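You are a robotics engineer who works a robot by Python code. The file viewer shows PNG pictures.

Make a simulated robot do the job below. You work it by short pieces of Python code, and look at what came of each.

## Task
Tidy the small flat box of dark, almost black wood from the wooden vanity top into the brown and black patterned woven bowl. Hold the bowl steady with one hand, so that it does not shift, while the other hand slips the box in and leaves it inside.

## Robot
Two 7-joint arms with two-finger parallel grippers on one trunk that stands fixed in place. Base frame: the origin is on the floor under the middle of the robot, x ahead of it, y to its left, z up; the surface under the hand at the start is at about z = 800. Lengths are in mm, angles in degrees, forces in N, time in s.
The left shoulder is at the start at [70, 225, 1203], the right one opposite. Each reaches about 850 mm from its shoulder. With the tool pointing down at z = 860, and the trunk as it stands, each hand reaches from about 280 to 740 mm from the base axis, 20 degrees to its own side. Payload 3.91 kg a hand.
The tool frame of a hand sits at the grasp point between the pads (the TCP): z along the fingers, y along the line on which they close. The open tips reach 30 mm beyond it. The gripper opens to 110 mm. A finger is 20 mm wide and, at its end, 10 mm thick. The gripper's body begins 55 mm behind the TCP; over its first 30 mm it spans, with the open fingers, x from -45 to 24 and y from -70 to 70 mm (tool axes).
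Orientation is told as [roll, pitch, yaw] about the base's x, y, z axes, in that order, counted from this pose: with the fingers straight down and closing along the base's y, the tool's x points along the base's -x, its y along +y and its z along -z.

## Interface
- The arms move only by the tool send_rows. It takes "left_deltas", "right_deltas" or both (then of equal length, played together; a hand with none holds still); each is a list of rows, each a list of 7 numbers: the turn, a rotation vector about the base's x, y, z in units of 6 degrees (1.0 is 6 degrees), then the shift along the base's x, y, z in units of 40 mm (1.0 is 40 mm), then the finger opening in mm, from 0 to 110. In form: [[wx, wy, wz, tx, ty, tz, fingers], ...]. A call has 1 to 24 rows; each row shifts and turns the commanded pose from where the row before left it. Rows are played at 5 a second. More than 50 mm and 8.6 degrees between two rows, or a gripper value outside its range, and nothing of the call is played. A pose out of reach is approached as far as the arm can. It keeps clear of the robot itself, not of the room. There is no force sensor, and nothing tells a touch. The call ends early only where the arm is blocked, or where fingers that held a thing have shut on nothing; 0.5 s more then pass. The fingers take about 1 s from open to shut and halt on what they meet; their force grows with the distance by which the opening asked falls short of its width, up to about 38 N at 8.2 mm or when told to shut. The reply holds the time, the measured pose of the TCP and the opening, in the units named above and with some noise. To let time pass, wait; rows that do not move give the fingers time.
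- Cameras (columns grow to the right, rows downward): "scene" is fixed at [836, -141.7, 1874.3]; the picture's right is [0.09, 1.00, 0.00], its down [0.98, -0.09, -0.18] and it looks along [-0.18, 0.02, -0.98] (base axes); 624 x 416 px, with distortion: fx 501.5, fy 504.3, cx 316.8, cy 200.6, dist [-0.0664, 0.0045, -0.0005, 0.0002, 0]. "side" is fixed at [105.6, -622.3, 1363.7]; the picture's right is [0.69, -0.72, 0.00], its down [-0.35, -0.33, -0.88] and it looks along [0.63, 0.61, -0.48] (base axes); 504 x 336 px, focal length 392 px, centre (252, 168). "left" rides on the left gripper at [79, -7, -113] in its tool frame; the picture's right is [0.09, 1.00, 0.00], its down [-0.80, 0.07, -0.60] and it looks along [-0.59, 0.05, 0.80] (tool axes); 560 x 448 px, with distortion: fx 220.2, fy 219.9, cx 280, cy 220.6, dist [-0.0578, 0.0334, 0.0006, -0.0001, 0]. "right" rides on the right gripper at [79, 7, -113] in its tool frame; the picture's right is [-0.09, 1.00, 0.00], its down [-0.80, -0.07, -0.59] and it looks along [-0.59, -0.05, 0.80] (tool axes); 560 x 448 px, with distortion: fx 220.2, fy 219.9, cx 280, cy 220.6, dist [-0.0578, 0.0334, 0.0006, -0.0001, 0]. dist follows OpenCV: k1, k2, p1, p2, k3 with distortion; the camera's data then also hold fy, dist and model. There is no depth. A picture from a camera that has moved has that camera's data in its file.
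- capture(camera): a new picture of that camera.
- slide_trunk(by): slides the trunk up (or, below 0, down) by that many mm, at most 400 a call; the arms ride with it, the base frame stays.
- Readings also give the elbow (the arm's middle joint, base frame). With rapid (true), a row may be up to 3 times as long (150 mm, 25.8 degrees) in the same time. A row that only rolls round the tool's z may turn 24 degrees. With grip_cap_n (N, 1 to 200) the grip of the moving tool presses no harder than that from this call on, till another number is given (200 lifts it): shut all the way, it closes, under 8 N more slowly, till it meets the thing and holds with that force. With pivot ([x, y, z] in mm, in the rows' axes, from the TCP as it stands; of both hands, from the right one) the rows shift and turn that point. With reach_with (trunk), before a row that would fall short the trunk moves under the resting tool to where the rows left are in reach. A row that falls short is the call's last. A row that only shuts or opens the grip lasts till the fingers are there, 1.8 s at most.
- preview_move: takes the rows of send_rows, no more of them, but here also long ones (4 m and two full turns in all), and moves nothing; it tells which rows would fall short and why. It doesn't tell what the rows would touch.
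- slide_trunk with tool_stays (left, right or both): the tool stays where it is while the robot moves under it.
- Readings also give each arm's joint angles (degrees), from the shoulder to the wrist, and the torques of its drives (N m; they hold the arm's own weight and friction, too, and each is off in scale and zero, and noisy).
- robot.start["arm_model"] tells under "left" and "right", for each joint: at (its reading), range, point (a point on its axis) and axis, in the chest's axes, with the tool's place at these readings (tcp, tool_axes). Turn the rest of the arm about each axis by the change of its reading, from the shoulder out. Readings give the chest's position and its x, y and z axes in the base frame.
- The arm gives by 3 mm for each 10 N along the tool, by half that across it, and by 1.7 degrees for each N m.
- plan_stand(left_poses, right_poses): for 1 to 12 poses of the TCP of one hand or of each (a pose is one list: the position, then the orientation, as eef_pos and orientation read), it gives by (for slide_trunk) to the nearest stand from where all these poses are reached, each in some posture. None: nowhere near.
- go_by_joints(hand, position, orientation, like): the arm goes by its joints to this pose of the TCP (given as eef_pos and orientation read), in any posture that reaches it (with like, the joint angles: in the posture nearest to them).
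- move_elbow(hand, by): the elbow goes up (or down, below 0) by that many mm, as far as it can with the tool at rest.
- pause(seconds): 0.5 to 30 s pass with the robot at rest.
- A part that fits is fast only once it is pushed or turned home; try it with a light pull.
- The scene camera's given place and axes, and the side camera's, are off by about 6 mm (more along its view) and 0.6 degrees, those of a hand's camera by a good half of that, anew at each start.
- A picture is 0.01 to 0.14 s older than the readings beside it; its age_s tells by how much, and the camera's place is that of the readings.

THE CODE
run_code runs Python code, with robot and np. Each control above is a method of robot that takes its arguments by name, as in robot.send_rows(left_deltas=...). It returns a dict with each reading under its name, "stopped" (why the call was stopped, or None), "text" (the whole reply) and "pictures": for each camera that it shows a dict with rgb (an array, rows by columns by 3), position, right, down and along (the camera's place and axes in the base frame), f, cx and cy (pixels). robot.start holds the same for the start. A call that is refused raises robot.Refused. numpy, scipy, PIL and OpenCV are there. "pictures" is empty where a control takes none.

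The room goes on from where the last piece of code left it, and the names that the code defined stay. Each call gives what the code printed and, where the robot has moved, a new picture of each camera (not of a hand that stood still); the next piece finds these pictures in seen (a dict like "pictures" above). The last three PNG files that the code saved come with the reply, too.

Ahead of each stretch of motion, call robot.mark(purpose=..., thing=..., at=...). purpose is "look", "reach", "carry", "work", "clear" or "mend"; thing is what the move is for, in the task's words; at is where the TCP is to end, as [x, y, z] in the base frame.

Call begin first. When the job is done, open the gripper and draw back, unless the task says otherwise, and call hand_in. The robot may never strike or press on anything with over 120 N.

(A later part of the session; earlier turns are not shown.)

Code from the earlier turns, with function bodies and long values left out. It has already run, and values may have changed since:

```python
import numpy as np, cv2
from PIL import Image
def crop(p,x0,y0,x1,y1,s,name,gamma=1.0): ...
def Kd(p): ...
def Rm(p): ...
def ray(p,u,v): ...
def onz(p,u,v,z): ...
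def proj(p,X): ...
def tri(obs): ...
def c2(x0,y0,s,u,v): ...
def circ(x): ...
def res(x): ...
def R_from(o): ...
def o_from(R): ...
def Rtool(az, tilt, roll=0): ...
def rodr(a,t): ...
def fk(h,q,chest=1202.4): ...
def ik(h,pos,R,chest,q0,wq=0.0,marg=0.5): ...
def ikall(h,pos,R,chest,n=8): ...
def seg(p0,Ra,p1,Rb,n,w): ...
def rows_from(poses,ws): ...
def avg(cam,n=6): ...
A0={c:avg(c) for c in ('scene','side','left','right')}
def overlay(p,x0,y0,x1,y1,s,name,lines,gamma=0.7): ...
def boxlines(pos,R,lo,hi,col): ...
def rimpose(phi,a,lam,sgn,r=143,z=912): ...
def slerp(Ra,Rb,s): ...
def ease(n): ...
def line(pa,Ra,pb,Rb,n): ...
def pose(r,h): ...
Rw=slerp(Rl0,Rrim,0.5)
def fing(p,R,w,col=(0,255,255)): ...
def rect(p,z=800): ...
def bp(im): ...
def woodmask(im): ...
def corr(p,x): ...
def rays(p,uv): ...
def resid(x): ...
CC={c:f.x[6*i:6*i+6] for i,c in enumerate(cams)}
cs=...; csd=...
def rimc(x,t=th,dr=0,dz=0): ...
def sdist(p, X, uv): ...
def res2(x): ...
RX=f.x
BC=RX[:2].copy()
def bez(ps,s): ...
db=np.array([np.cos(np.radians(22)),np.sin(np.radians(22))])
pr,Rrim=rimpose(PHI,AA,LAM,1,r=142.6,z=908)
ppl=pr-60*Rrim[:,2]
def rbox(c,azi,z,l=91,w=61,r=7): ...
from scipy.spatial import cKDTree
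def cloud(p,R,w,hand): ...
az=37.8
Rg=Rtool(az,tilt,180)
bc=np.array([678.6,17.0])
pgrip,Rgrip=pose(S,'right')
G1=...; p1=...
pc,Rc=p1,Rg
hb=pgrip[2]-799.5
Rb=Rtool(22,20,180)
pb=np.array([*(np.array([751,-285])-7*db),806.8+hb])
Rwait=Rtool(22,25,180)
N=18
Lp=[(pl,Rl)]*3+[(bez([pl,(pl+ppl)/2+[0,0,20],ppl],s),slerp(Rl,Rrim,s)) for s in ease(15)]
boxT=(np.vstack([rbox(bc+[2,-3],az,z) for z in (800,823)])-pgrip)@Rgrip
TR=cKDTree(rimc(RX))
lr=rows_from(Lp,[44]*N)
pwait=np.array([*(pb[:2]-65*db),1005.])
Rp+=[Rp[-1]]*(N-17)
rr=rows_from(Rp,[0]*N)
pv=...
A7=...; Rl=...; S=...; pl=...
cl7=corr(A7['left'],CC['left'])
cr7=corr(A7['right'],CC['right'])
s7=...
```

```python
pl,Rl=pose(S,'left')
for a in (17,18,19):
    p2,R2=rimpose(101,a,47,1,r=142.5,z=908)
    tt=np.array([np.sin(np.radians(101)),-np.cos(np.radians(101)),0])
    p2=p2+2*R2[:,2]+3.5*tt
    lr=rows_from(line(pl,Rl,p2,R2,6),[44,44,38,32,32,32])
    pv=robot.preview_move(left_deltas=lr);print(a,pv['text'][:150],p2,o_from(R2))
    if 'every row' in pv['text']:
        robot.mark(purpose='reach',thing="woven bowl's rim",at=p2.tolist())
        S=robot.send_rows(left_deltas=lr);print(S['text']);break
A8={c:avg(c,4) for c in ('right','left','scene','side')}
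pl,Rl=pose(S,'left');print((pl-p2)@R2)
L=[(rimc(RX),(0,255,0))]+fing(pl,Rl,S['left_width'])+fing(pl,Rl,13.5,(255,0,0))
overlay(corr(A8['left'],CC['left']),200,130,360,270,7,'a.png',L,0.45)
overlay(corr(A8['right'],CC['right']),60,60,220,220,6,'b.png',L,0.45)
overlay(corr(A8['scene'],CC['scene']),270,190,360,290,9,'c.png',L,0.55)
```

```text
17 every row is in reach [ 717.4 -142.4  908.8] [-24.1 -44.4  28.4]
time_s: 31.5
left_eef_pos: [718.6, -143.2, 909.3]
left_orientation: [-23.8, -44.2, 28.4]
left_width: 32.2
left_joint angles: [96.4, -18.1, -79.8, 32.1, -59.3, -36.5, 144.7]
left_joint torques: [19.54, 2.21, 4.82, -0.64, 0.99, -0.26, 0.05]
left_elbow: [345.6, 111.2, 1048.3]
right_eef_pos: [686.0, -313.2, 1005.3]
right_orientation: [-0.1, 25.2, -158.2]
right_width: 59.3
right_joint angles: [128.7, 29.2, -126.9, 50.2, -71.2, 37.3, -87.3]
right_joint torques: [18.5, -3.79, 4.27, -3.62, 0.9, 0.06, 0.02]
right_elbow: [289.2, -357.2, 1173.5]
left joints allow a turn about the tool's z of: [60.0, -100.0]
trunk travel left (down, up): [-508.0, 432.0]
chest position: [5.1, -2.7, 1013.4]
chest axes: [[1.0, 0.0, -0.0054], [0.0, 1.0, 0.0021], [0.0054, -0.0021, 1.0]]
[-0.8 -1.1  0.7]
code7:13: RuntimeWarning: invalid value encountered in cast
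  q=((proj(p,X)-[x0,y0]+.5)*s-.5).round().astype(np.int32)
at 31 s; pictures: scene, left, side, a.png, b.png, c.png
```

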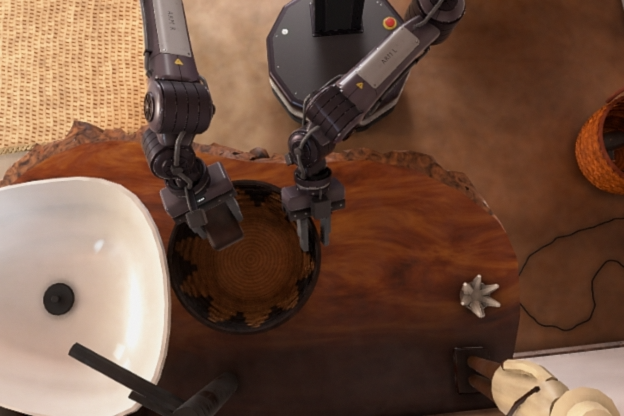

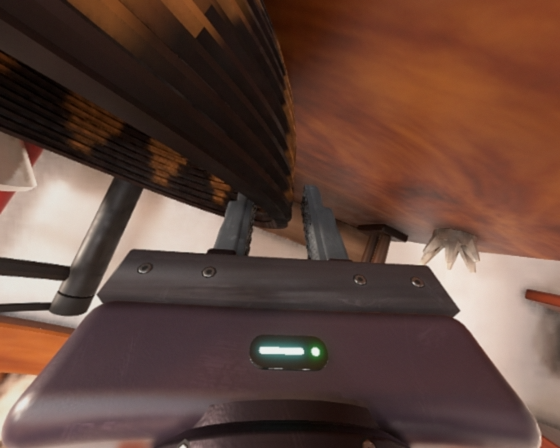

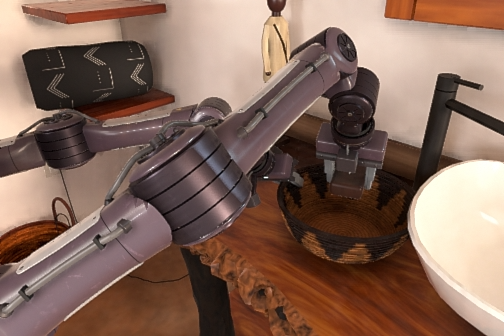

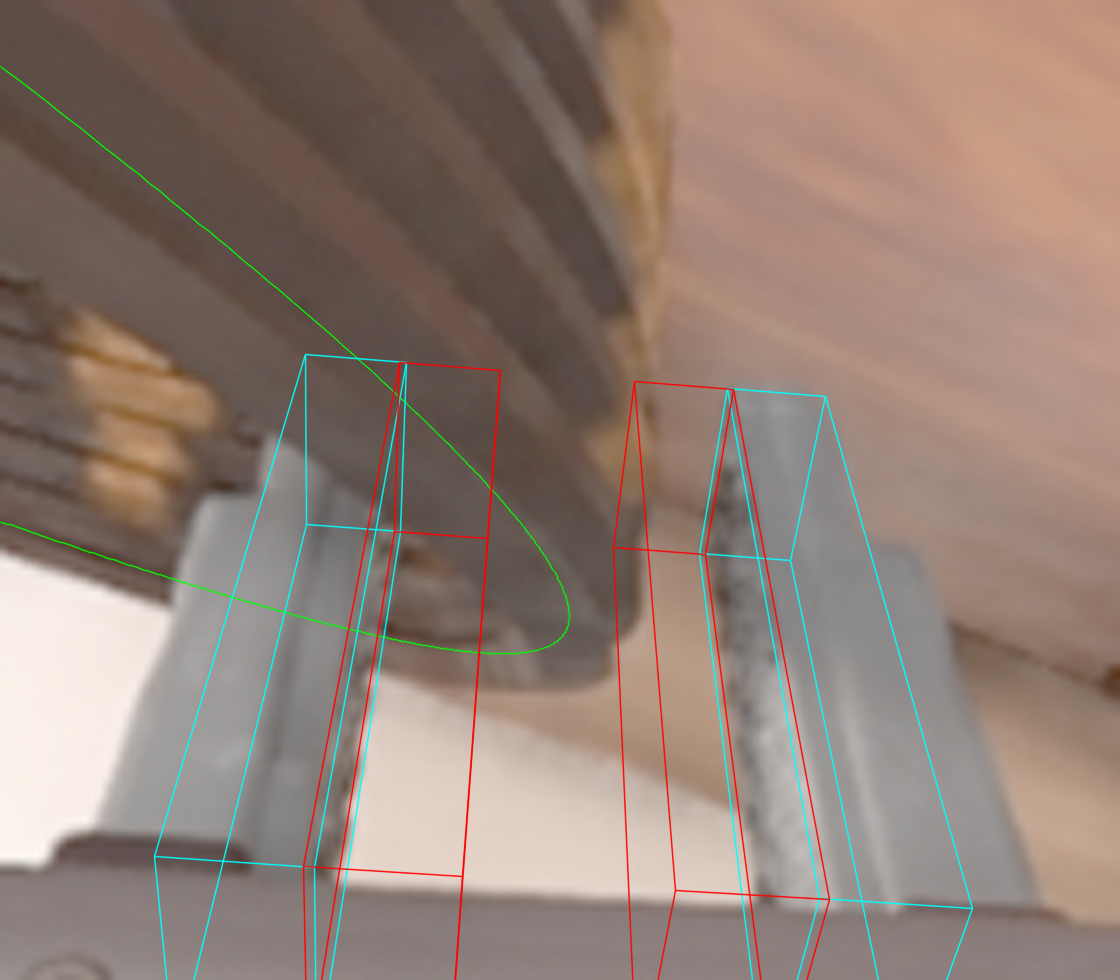

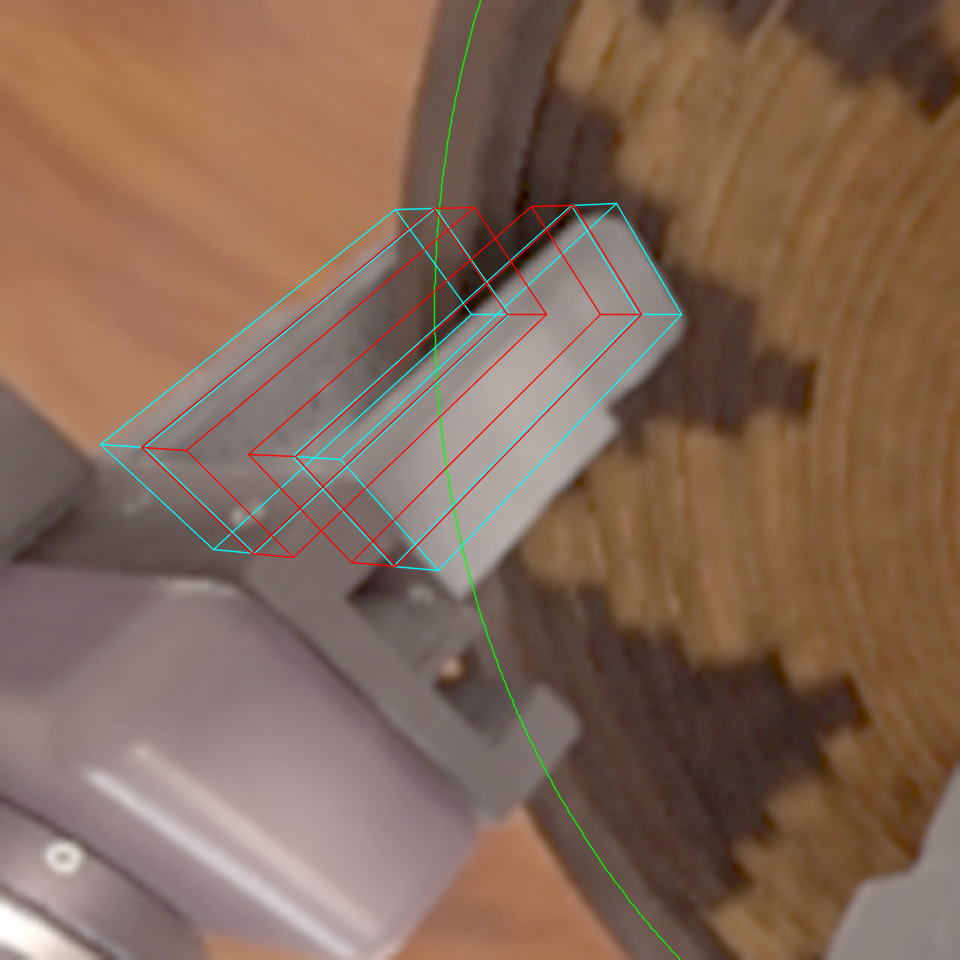

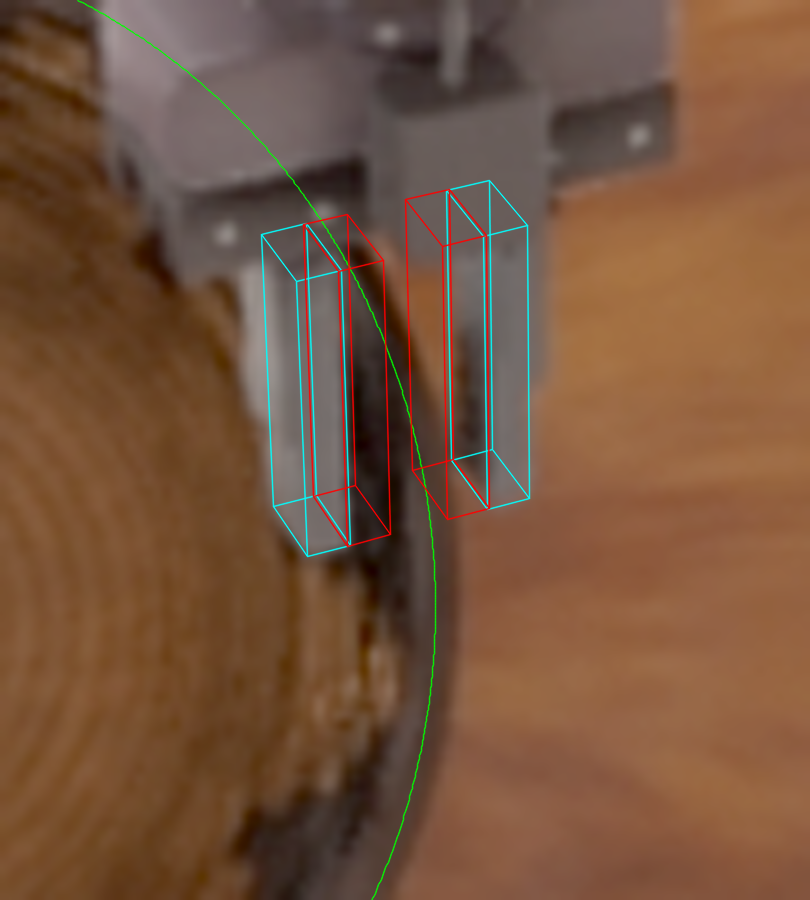

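```python
dv=1.1*R2[:,1]/40
robot.mark(purpose='work',thing='woven bowl (hold it steady)',at=(pl+dv*40).tolist())
S=robot.send_rows(left_deltas=[[0,0,0,*map(float,dv),24],[0,0,0,0,0,0,9]]);print(S['text'])
A9={c:avg(c,4) for c in ('right','left','scene','side')}
def shift(a,b,box):
    x0,y0,x1,y1=box
    g=lambda p:cv2.GaussianBlur(p['rgb'][y0:y1,x0:x1].astype(np.float32).mean(2),(0,0),0.8)
    W=np.eye(2,3,dtype=np.float32)
    cc,W=cv2.findTransformECC(g(a),g(b),W,cv2.MOTION_TRANSLATION,(3,100,1e-6));return round(cc,3),W[:,2].round(2).tolist()
print('scene px',shift(A0['scene'],A9['scene'],(175,270,300,340)),'right px',shift(A8['right'],A9['right'],(190,5,410,115)))
crop(A9['left'],200,130,360,270,6,'a.png',0.45)
```

```text
time_s: 32.4
left_eef_pos: [719.0, -140.9, 909.8]
left_orientation: [-24.1, -44.1, 28.6]
left_width: 8.9
left_joint angles: [96.4, -17.7, -79.6, 32.6, -59.5, -36.5, 144.9]
left_joint torques: [17.46, 0.76, 5.11, -0.85, 0.5, -0.24, 0.03]
left_elbow: [345.6, 115.0, 1049.5]
right_eef_pos: [686.1, -313.2, 1005.2]
right_orientation: [-0.1, 25.2, -158.2]
right_width: 59.3
right_joint angles: [128.7, 29.2, -126.9, 50.1, -71.2, 37.3, -87.4]
right_joint torques: [19.23, -3.67, 4.06, -3.35, 0.95, 0.01, -0.04]
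right_elbow: [288.9, -355.6, 1172.2]
left joints allow a turn about the tool's z of: [60.0, -110.0]
trunk travel left (down, up): [-508.0, 432.0]
chest position: [5.1, -2.7, 1013.4]
chest axes: [[1.0, 0.0, -0.0054], [0.0, 1.0, 0.0021], [0.0054, -0.0021, 1.0]]
scene px (0.83, [1.4299999475479126, -1.5099999904632568]) right px (0.978, [-2.930000066757202, 1.350000023841858])
at 32 s; pictures: scene, left, side, a.png
```

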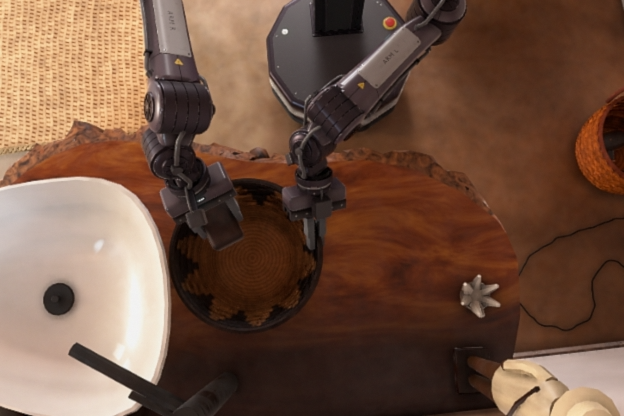

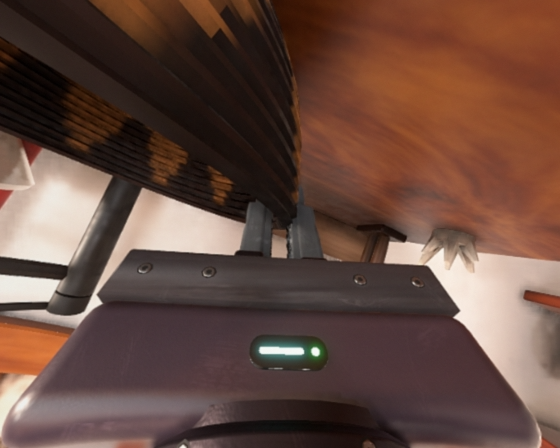

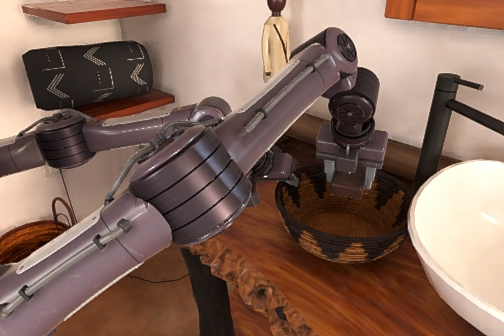

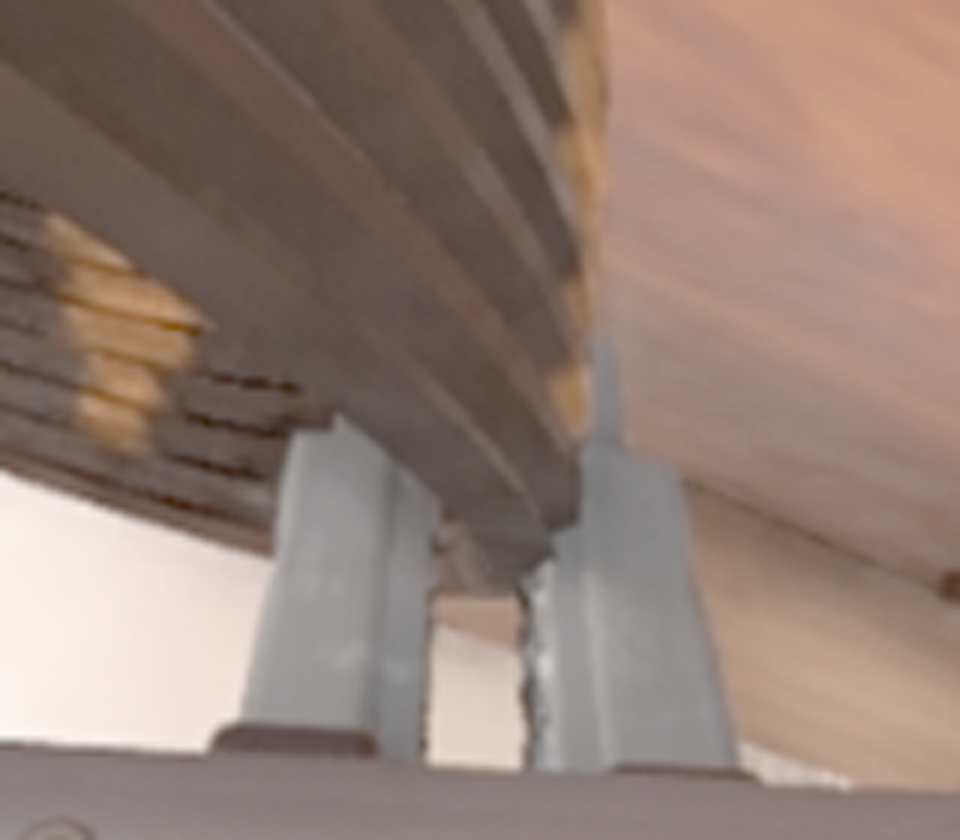

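```python
er=np.array([np.cos(np.radians(101)),np.sin(np.radians(101)),0])
dv=(-2.8*er+[0,0,-0.3])/40
S=robot.send_rows(left_deltas=[[0,0,0,*map(float,dv),0],[0,0,0,0,0,0,0]]);print(S['text'])
A10={c:avg(c,4) for c in ('right','left','scene','side')}
print('scene px',shift(A0['scene'],A10['scene'],(190,270,300,325)),'right px',shift(A8['right'],A10['right'],(190,5,410,115)),'side',shift(A8['side'],A10['side'],(295,205,400,265)))
crop(A10['left'],200,130,360,270,6,'a.png',0.45)
f=lambda p,b,s=4:cv2.resize((255*(p['rgb'][b[1]:b[3],b[0]:b[2]]/255)**.55).astype(np.uint8),None,fx=s,fy=s,interpolation=cv2.INTER_CUBIC)
Image.fromarray(np.hstack([f(A8['side'],(260,140,430,280)),f(A10['side'],(260,140,430,280))])).save('b.png')
Image.fromarray(np.hstack([f(A8['right'],(60,0,460,260),2),f(A10['right'],(60,0,460,260),2)])).save('c.png')
```

```text
time_s: 34.0
left_eef_pos: [718.7, -143.9, 908.1]
left_orientation: [-24.6, -43.8, 28.9]
left_width: 7.4
left_joint angles: [96.2, -17.7, -79.6, 32.6, -59.0, -36.4, 144.9]
left_joint torques: [19.34, 1.41, 4.68, -1.07, 0.64, -0.5, -0.32]
left_elbow: [348.9, 115.5, 1047.9]
right_eef_pos: [686.1, -313.4, 1005.2]
right_orientation: [-0.2, 25.2, -158.2]
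right_width: 59.3
right_joint angles: [128.7, 29.2, -126.9, 50.1, -71.2, 37.3, -87.4]
right_joint torques: [18.83, -4.24, 4.49, -3.42, 0.95, -0.09, 0.03]
right_elbow: [286.0, -357.2, 1172.4]
left joints allow a turn about the tool's z of: [60.0, -100.0]
trunk travel left (down, up): [-508.0, 432.0]
chest position: [5.2, -2.8, 1013.4]
chest axes: [[1.0, -0.0001, -0.0055], [0.0002, 1.0, 0.0021], [0.0055, -0.0021, 1.0]]
scene px (0.777, [-1.3300000429153442, -3.25]) right px (0.933, [0.3499999940395355, 5.679999828338623]) side (0.931, [-4.75, 0.3799999952316284])
at 34 s; pictures: scene, side, a.png, b.png, c.png
```

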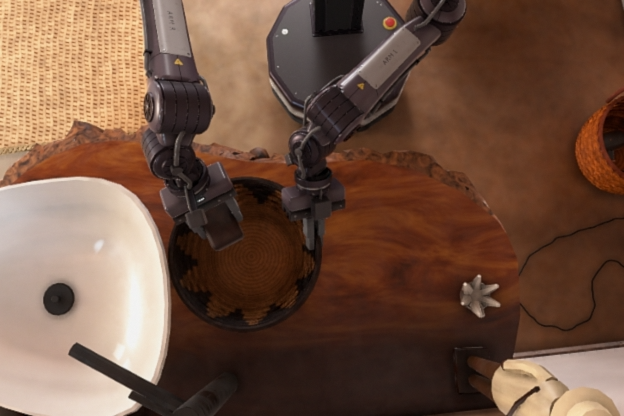

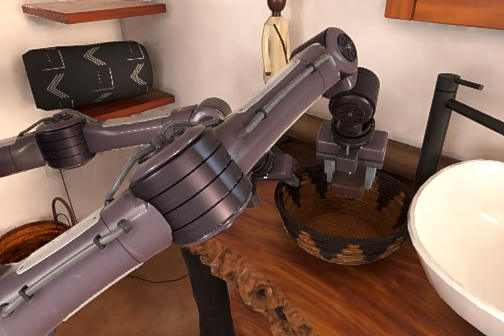

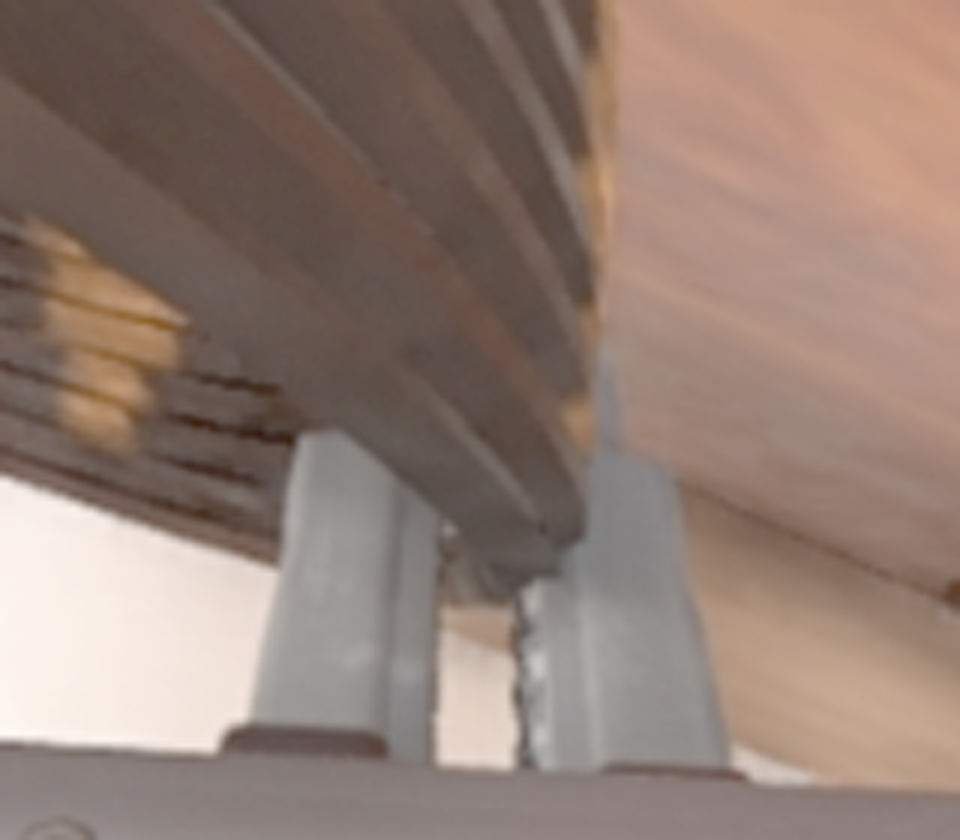

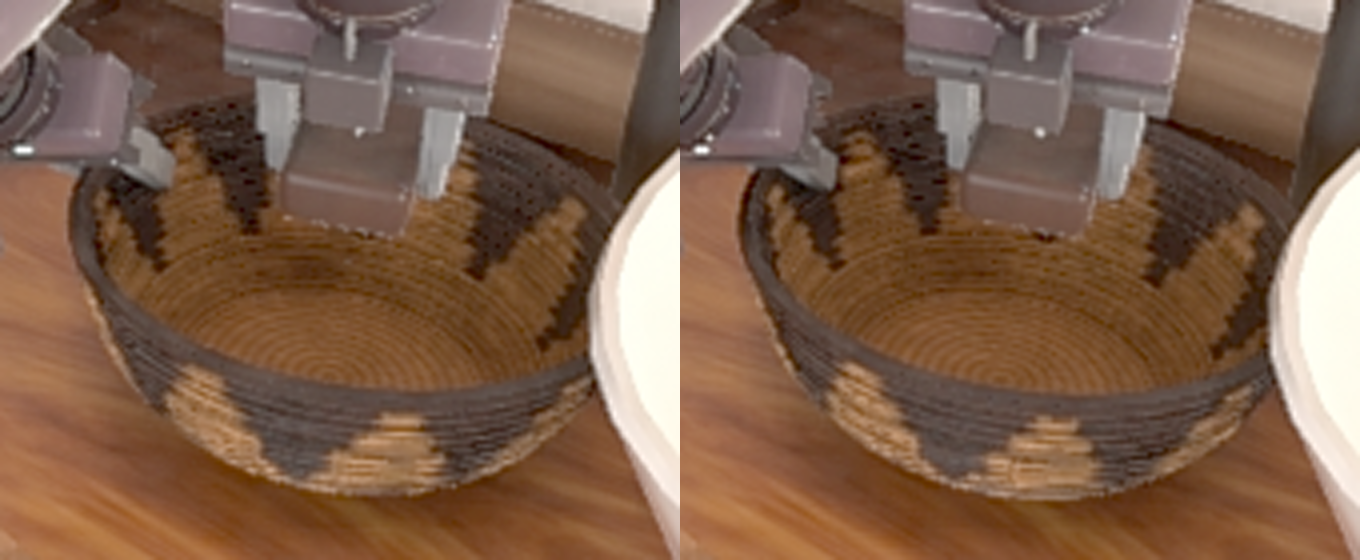

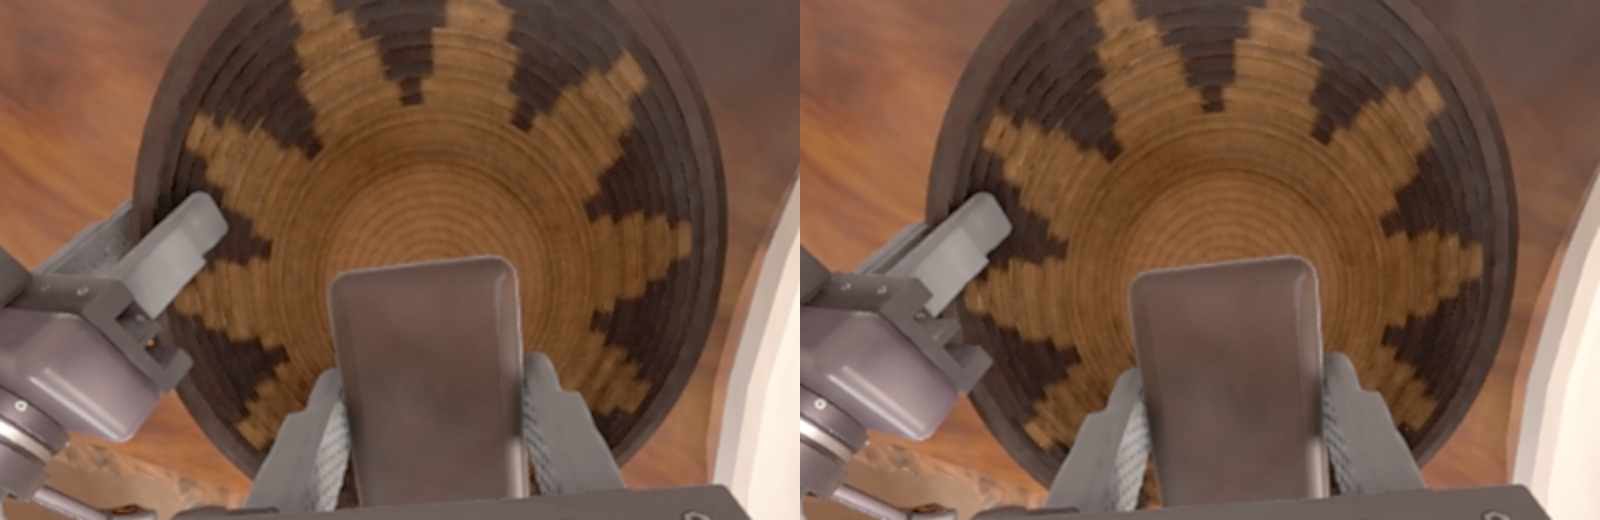

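```python
def ecc(a,b,mask,mode=cv2.MOTION_EUCLIDEAN):
    g=lambda p:cv2.GaussianBlur(np.log(p['rgb'][...,0].astype(np.float32)+8),(0,0),0.8)
    W=np.eye(2,3,dtype=np.float32)
    return cv2.findTransformECC(g(a),g(b),W,mode,(3,200,1e-7),mask,1)
mk=np.zeros((416,624),np.uint8);cv2.circle(mk,(246,254),68,1,-1);mk[:256,:250]=0;mk[:254,275:]=0
def bowlmove(p,mask):
    cc,W=ecc(A0['scene'],p,mask);c0=proj(cs,[750,-282,870])[0];c1=W@[*c0,1]
    return round(cc,3),onz(cs,*c1,870)-[750,-282,870],np.degrees(np.arctan2(W[1,0],W[0,0])).round(2)
for A in (A8,A9,A10): print(bowlmove(A['scene'],mk))
crop(A10['scene'],160,170,330,340,6,'a.png',0.55);crop(A10['side'],265,145,435,280,6,'b.png',0.6)
```

```text
(0.976, array([ 0.4, -0.1,  0. ]), np.float32(-0.03))
(0.966, array([-2.2,  3.4,  0. ]), np.float32(0.58))
(0.962, array([-5.8,  2.2,  0. ]), np.float32(2.5))
at 34 s; pictures: a.png, b.png
```

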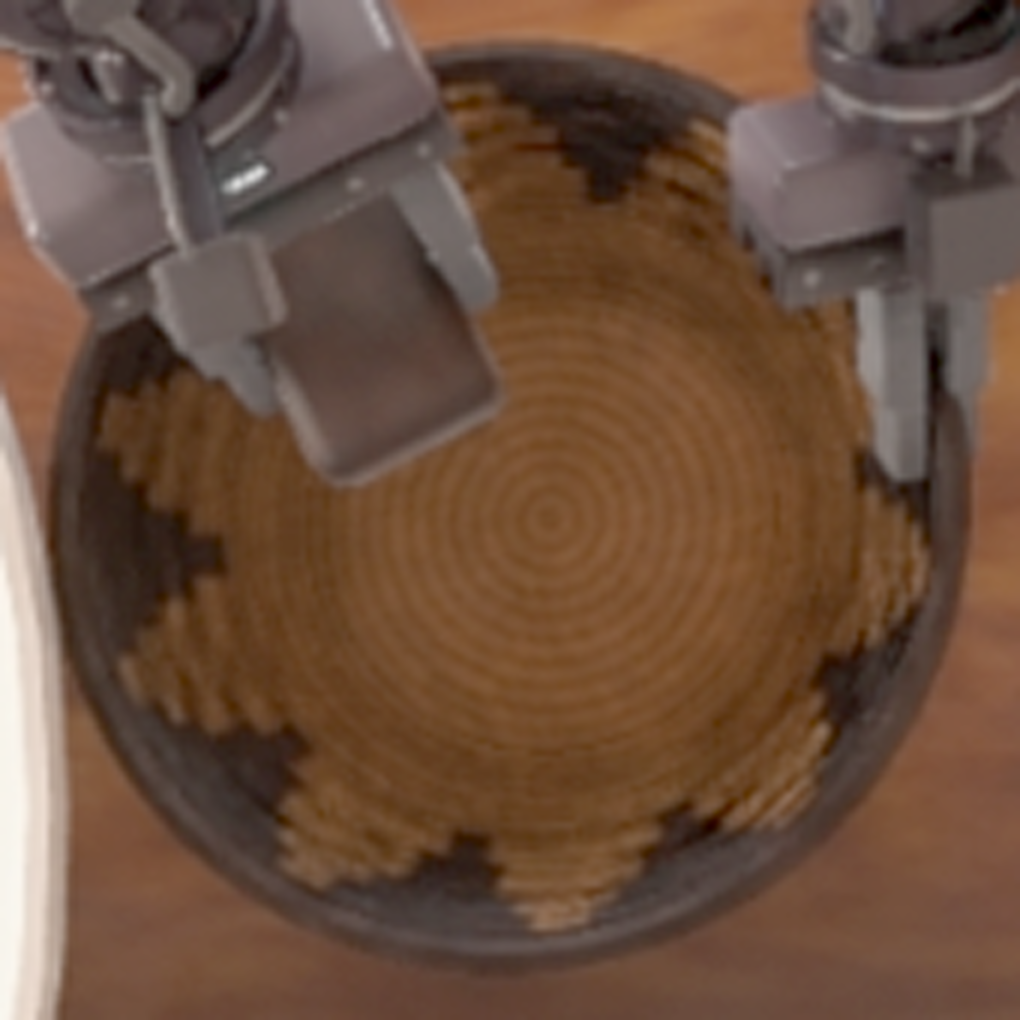

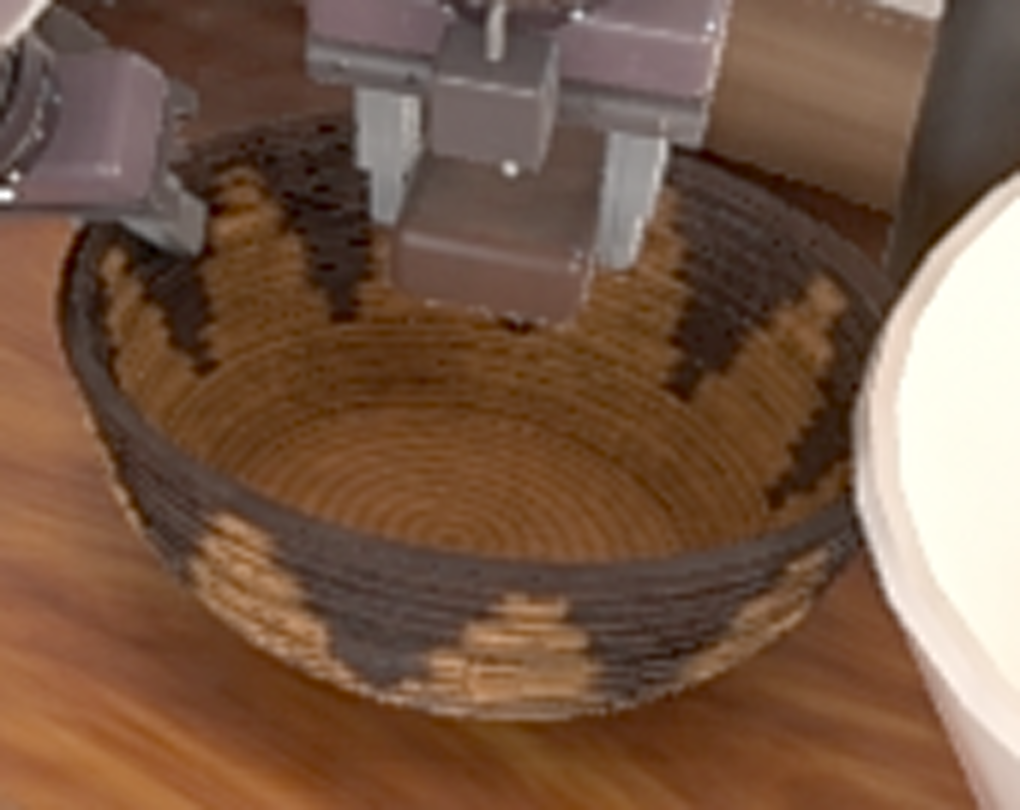

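```python
cen,e=tri([(cs,*c2(160,170,6,549,517)),(csd,*c2(265,145,6,447,540))]);print(cen,e)
pc,Rc=pose(S,'right')
pb=np.array([*(np.array([745,-283])-7*db),840.0])
ss=[0,.07,.2,.37,.55,.71,.84,.93,.98,1]
Rp=[(bez([pc,pb+[*(-12*db),75],pb],s),slerp(Rc,Rb,s)) for s in ss]
pl,Rl=pose(S,'left');TL=cKDTree(cloud(pl,Rl,8,'left'))
print(np.array([TL.query(cloud(*b,80,'right'))[0].min() for b in Rp]))
rr=rows_from(Rp,[0]*9)
pv=robot.preview_move(right_deltas=rr);print(pv['text'],pb)
if 'every row' in pv['text']:
    robot.mark(purpose='carry',thing='small flat box of dark wood, into the woven bowl',at=pb.tolist())
    S=robot.send_rows(right_deltas=rr);print(S['text'])
    A11={c:avg(c,4) for c in ('right','scene','side')}
    Image.fromarray(np.hstack([f(G1,(190,105,370,270)),f(A11['right'],(190,105,370,270))])).save('a.png')
```

```text
[ 744.  -280.4  807.1] [array([ 0.1, -0. ]), array([0.1, 0. ])]
[58.4 52.7 47.1 45.7 41.5 37.7 37.4 37.3 37.5 38. ]
every row is in reach [ 738.5 -285.6  840. ]
time_s: 36.0
left_eef_pos: [718.5, -143.4, 908.3]
left_orientation: [-24.5, -43.8, 28.9]
left_width: 7.4
left_joint angles: [96.2, -17.8, -79.6, 32.4, -59.1, -36.5, 144.9]
left_joint torques: [19.2, 0.67, 5.2, -1.06, 0.81, -0.37, -0.26]
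left_elbow: [348.9, 115.5, 1047.9]
right_eef_pos: [737.9, -284.5, 840.2]
right_orientation: [0.1, 20.1, -157.9]
right_width: 59.3
right_joint angles: [107.6, 19.1, -129.0, 36.1, -59.3, 36.5, -84.0]
right_joint torques: [21.45, -0.75, 2.98, -2.46, 0.73, 0.1, 0.04]
right_elbow: [350.5, -308.4, 1090.5]
right joints allow a turn about the tool's z of: [270.0, -100.0]
trunk travel left (down, up): [-508.0, 432.0]
chest position: [5.3, -2.1, 1013.4]
chest axes: [[1.0, 0.0, -0.0056], [0.0001, 1.0, 0.0014], [0.0056, -0.0014, 1.0]]
at 36 s; pictures: scene, right, side, a.png
```

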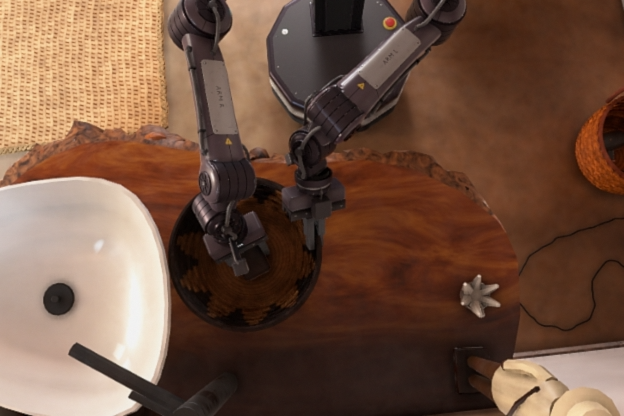

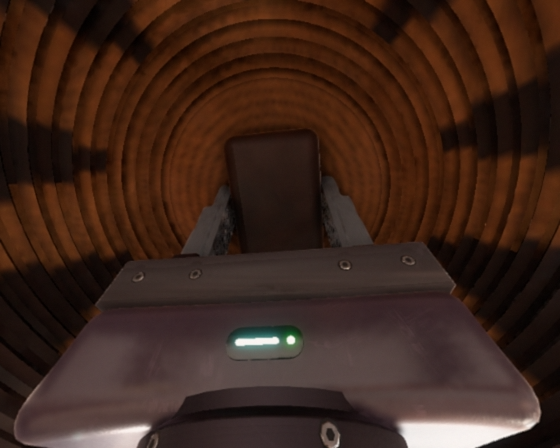

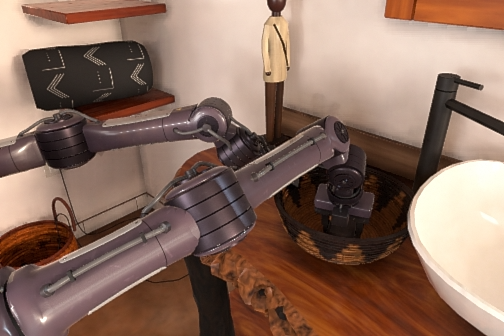

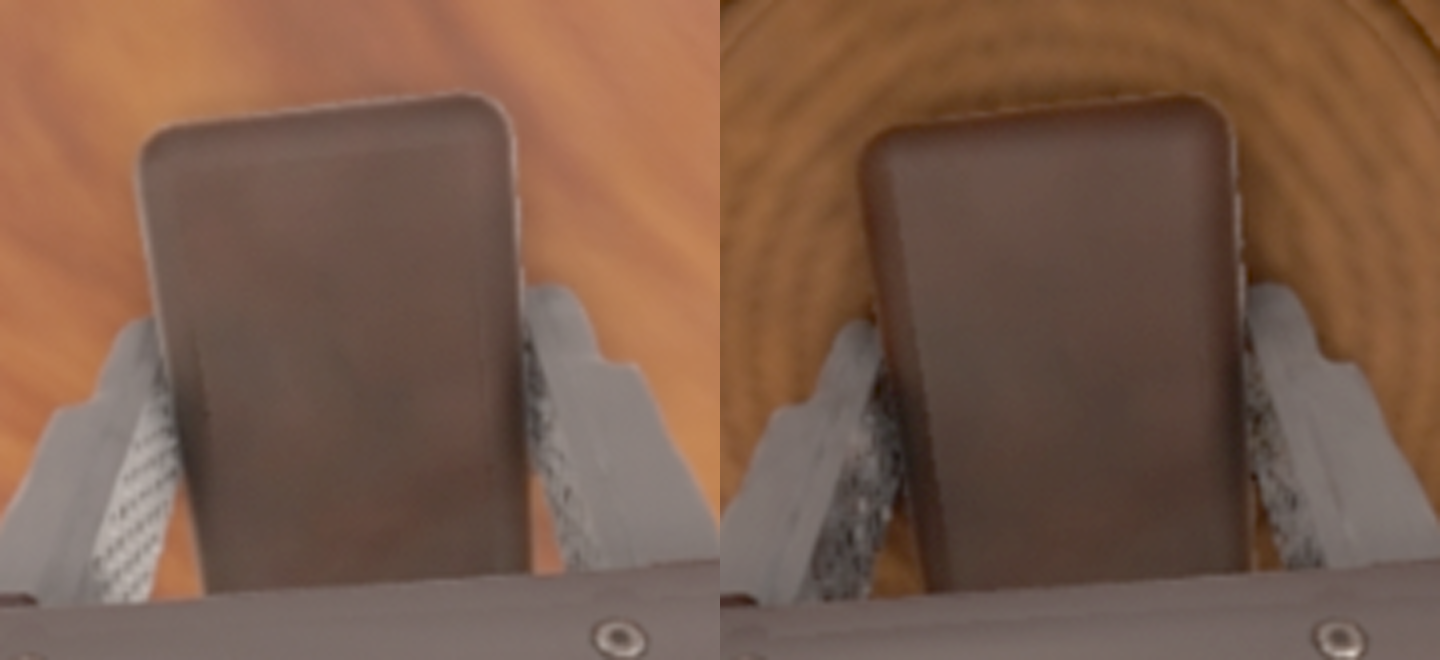

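```python
pc,Rc=pose(S,'right')
pend=np.array([600,-345,1050.]);Rend=Rtool(20,35,180)
Rp=[(bez([pc,pc+[*(-35*db),130],pend],s),slerp(Rc,Rend,s**1.5)) for s in ease(9)]
rr=rows_from(Rp,[82]*9)
pv=robot.preview_move(right_deltas=rr);print(pv['text'],np.linalg.norm(np.array(rr)[:,3:6],axis=1)*40)
print(np.array([TL.query(cloud(*b,82,'right'))[0].min() for b in Rp]),np.array([TR.query(cloud(*b,82,'right'))[0].min() for b in Rp]))
if 'every row' in pv['text']:
    robot.mark(purpose='clear',thing='small flat box of dark wood',at=pend.tolist())
    S=robot.send_rows(right_deltas=[[0,0,0,0,0,0,82]]+rr);print(S['text'])
    A12={c:avg(c,4) for c in ('scene',)}
    mk2=mk.copy();cv2.circle(mk2,(251,256),34,0,-1)
    print(bowlmove(A10['scene'],mk2),bowlmove(A12['scene'],mk2))
```

```text
every row is in reach [16.4 26.  32.6 36.5 37.9 37.  33.5 27.  17. ]
[ 36.6  35.8  35.9  40.2  42.   44.9  57.8  71.6  89.5 102.8] [ 53.5  54.1  54.   58.6  63.9  61.6  70.4  87.  103.5 114.6]
time_s: 38.9
left_eef_pos: [718.5, -143.4, 908.3]
left_orientation: [-24.4, -43.9, 28.9]
left_width: 7.4
left_joint angles: [96.1, -17.8, -79.6, 32.3, -58.9, -36.4, 144.7]
left_joint torques: [18.65, 1.83, 4.63, 0.33, 0.88, -0.21, -0.23]
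left_elbow: [348.9, 115.5, 1047.9]
right_eef_pos: [599.9, -345.6, 1050.3]
right_orientation: [-0.3, 34.7, -160.1]
right_width: 82.2
right_joint angles: [142.2, 54.7, -118.3, 81.4, -73.9, 22.7, -79.9]
right_joint torques: [13.02, -7.56, 6.17, -2.43, 1.13, -0.05, -0.03]
right_elbow: [188.9, -460.9, 1157.4]
right joints allow a turn about the tool's z of: [250.0, -100.0]
trunk travel left (down, up): [-508.0, 432.0]
chest position: [4.4, -2.7, 1014.5]
chest axes: [[1.0, 0.0, -0.0046], [0.0, 1.0, 0.0023], [0.0046, -0.0023, 1.0]]
(0.949, array([-5.7,  2. ,  0. ]), np.float32(2.42)) (0.957, array([-5.8,  2.4,  0. ]), np.float32(2.43))
at 39 s; pictures: scene, right, side
```

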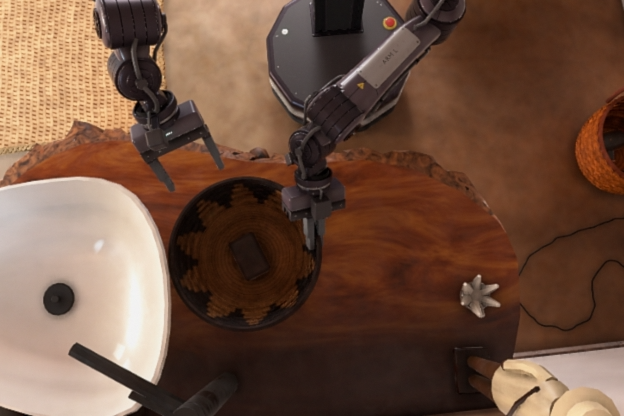

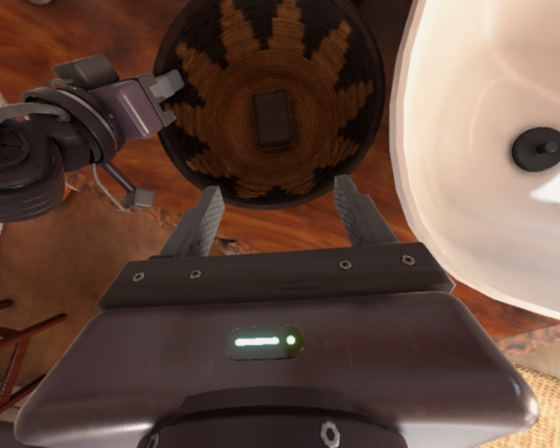

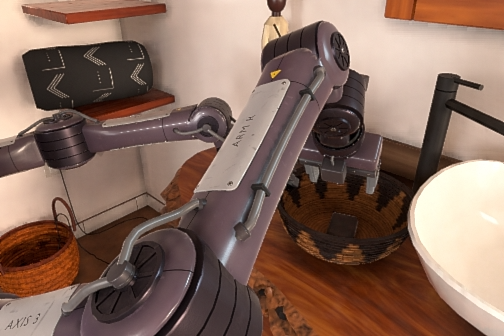

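```python
pl,Rl=pose(S,'left')
ple=np.array([600,-50,1045.])
Lp=[(bez([pl,pl-75*Rl[:,2]+[0,5,30],ple],s),slerp(Rl,Rw,0.5*s**1.5)) for s in ease(8)]
lr=rows_from(Lp,[46,46,46,46,60,80,80,80])
RX2=RX.copy();RX2[:2]+=[-5.8,2.2];TR2=cKDTree(rimc(RX2))
print(np.array([TR2.query(cloud(*b,w,'left'))[0].min() for b,w in zip(Lp,[46,46,46,46,46,60,80,80,80])]))
pv=robot.preview_move(left_deltas=lr);print(pv['text'])
if 'every row' in pv['text']:
    robot.mark(purpose='clear',thing='woven bowl',at=ple.tolist())
    S=robot.send_rows(left_deltas=[[0,0,0,0,0,0,46]]+lr);print(S['text'])
    A13={c:avg(c,4) for c in ('scene','right')}
    print(bowlmove(A13['scene'],mk2))
    print('crown',shift(A0['scene'],A13['scene'],(455,270,505,322)),'statue',shift(A0['scene'],A13['scene'],(450,340,600,410)))
    crop(A13['right'],140,0,410,220,4,'a.png',0.6)
```

```text
[ 19.1  18.9  20.5  32.   53.   79.6 103.8 124.6 138.5]
every row is in reach
time_s: 41.9
left_eef_pos: [598.8, -49.1, 1044.4]
left_orientation: [-15.5, -33.0, 18.6]
left_width: 79.5
left_joint angles: [124.4, 3.4, -90.9, 67.5, -83.9, 1.0, 169.7]
left_joint torques: [15.74, 3.45, 6.98, -5.15, 0.34, -0.44, -0.02]
left_elbow: [315.5, 224.2, 1182.4]
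right_eef_pos: [602.0, -346.6, 1049.8]
right_orientation: [-0.3, 34.6, -160.1]
right_width: 82.2
right_joint angles: [142.1, 54.6, -118.4, 81.1, -73.9, 22.8, -80.0]
right_joint torques: [13.36, -6.78, 6.63, -1.38, 1.11, -0.06, -0.04]
right_elbow: [193.8, -456.2, 1157.1]
left joints allow a turn about the tool's z of: [360.0, 0.0]
trunk travel left (down, up): [-508.0, 432.0]
chest position: [4.3, -2.5, 1014.2]
chest axes: [[1.0, 0.0, -0.0044], [0.0, 1.0, 0.002], [0.0044, -0.002, 1.0]]
(0.96, array([-6.2,  2.6,  0. ]), np.float32(2.26))
crown (0.994, [-0.09000000357627869, 0.05999999865889549]) statue (0.998, [0.11999999731779099, -0.07999999821186066])
at 42 s; pictures: scene, left, side, a.png
```

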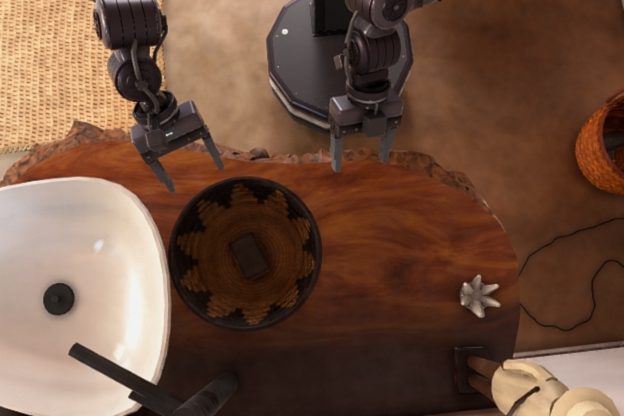

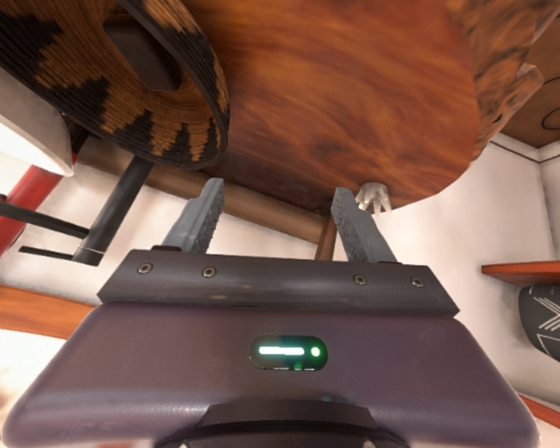

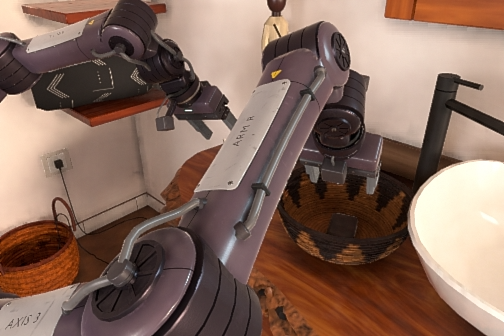

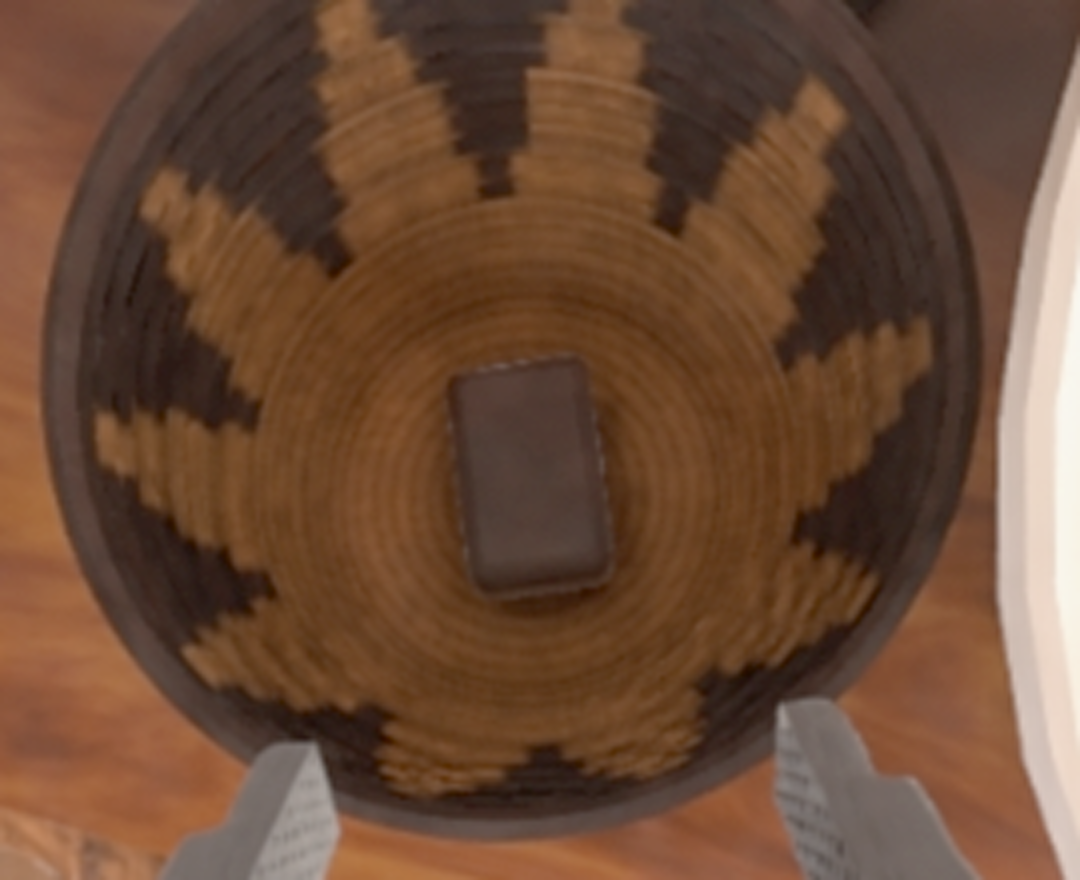

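Request:
hand_in()

```text
Handed in.
```

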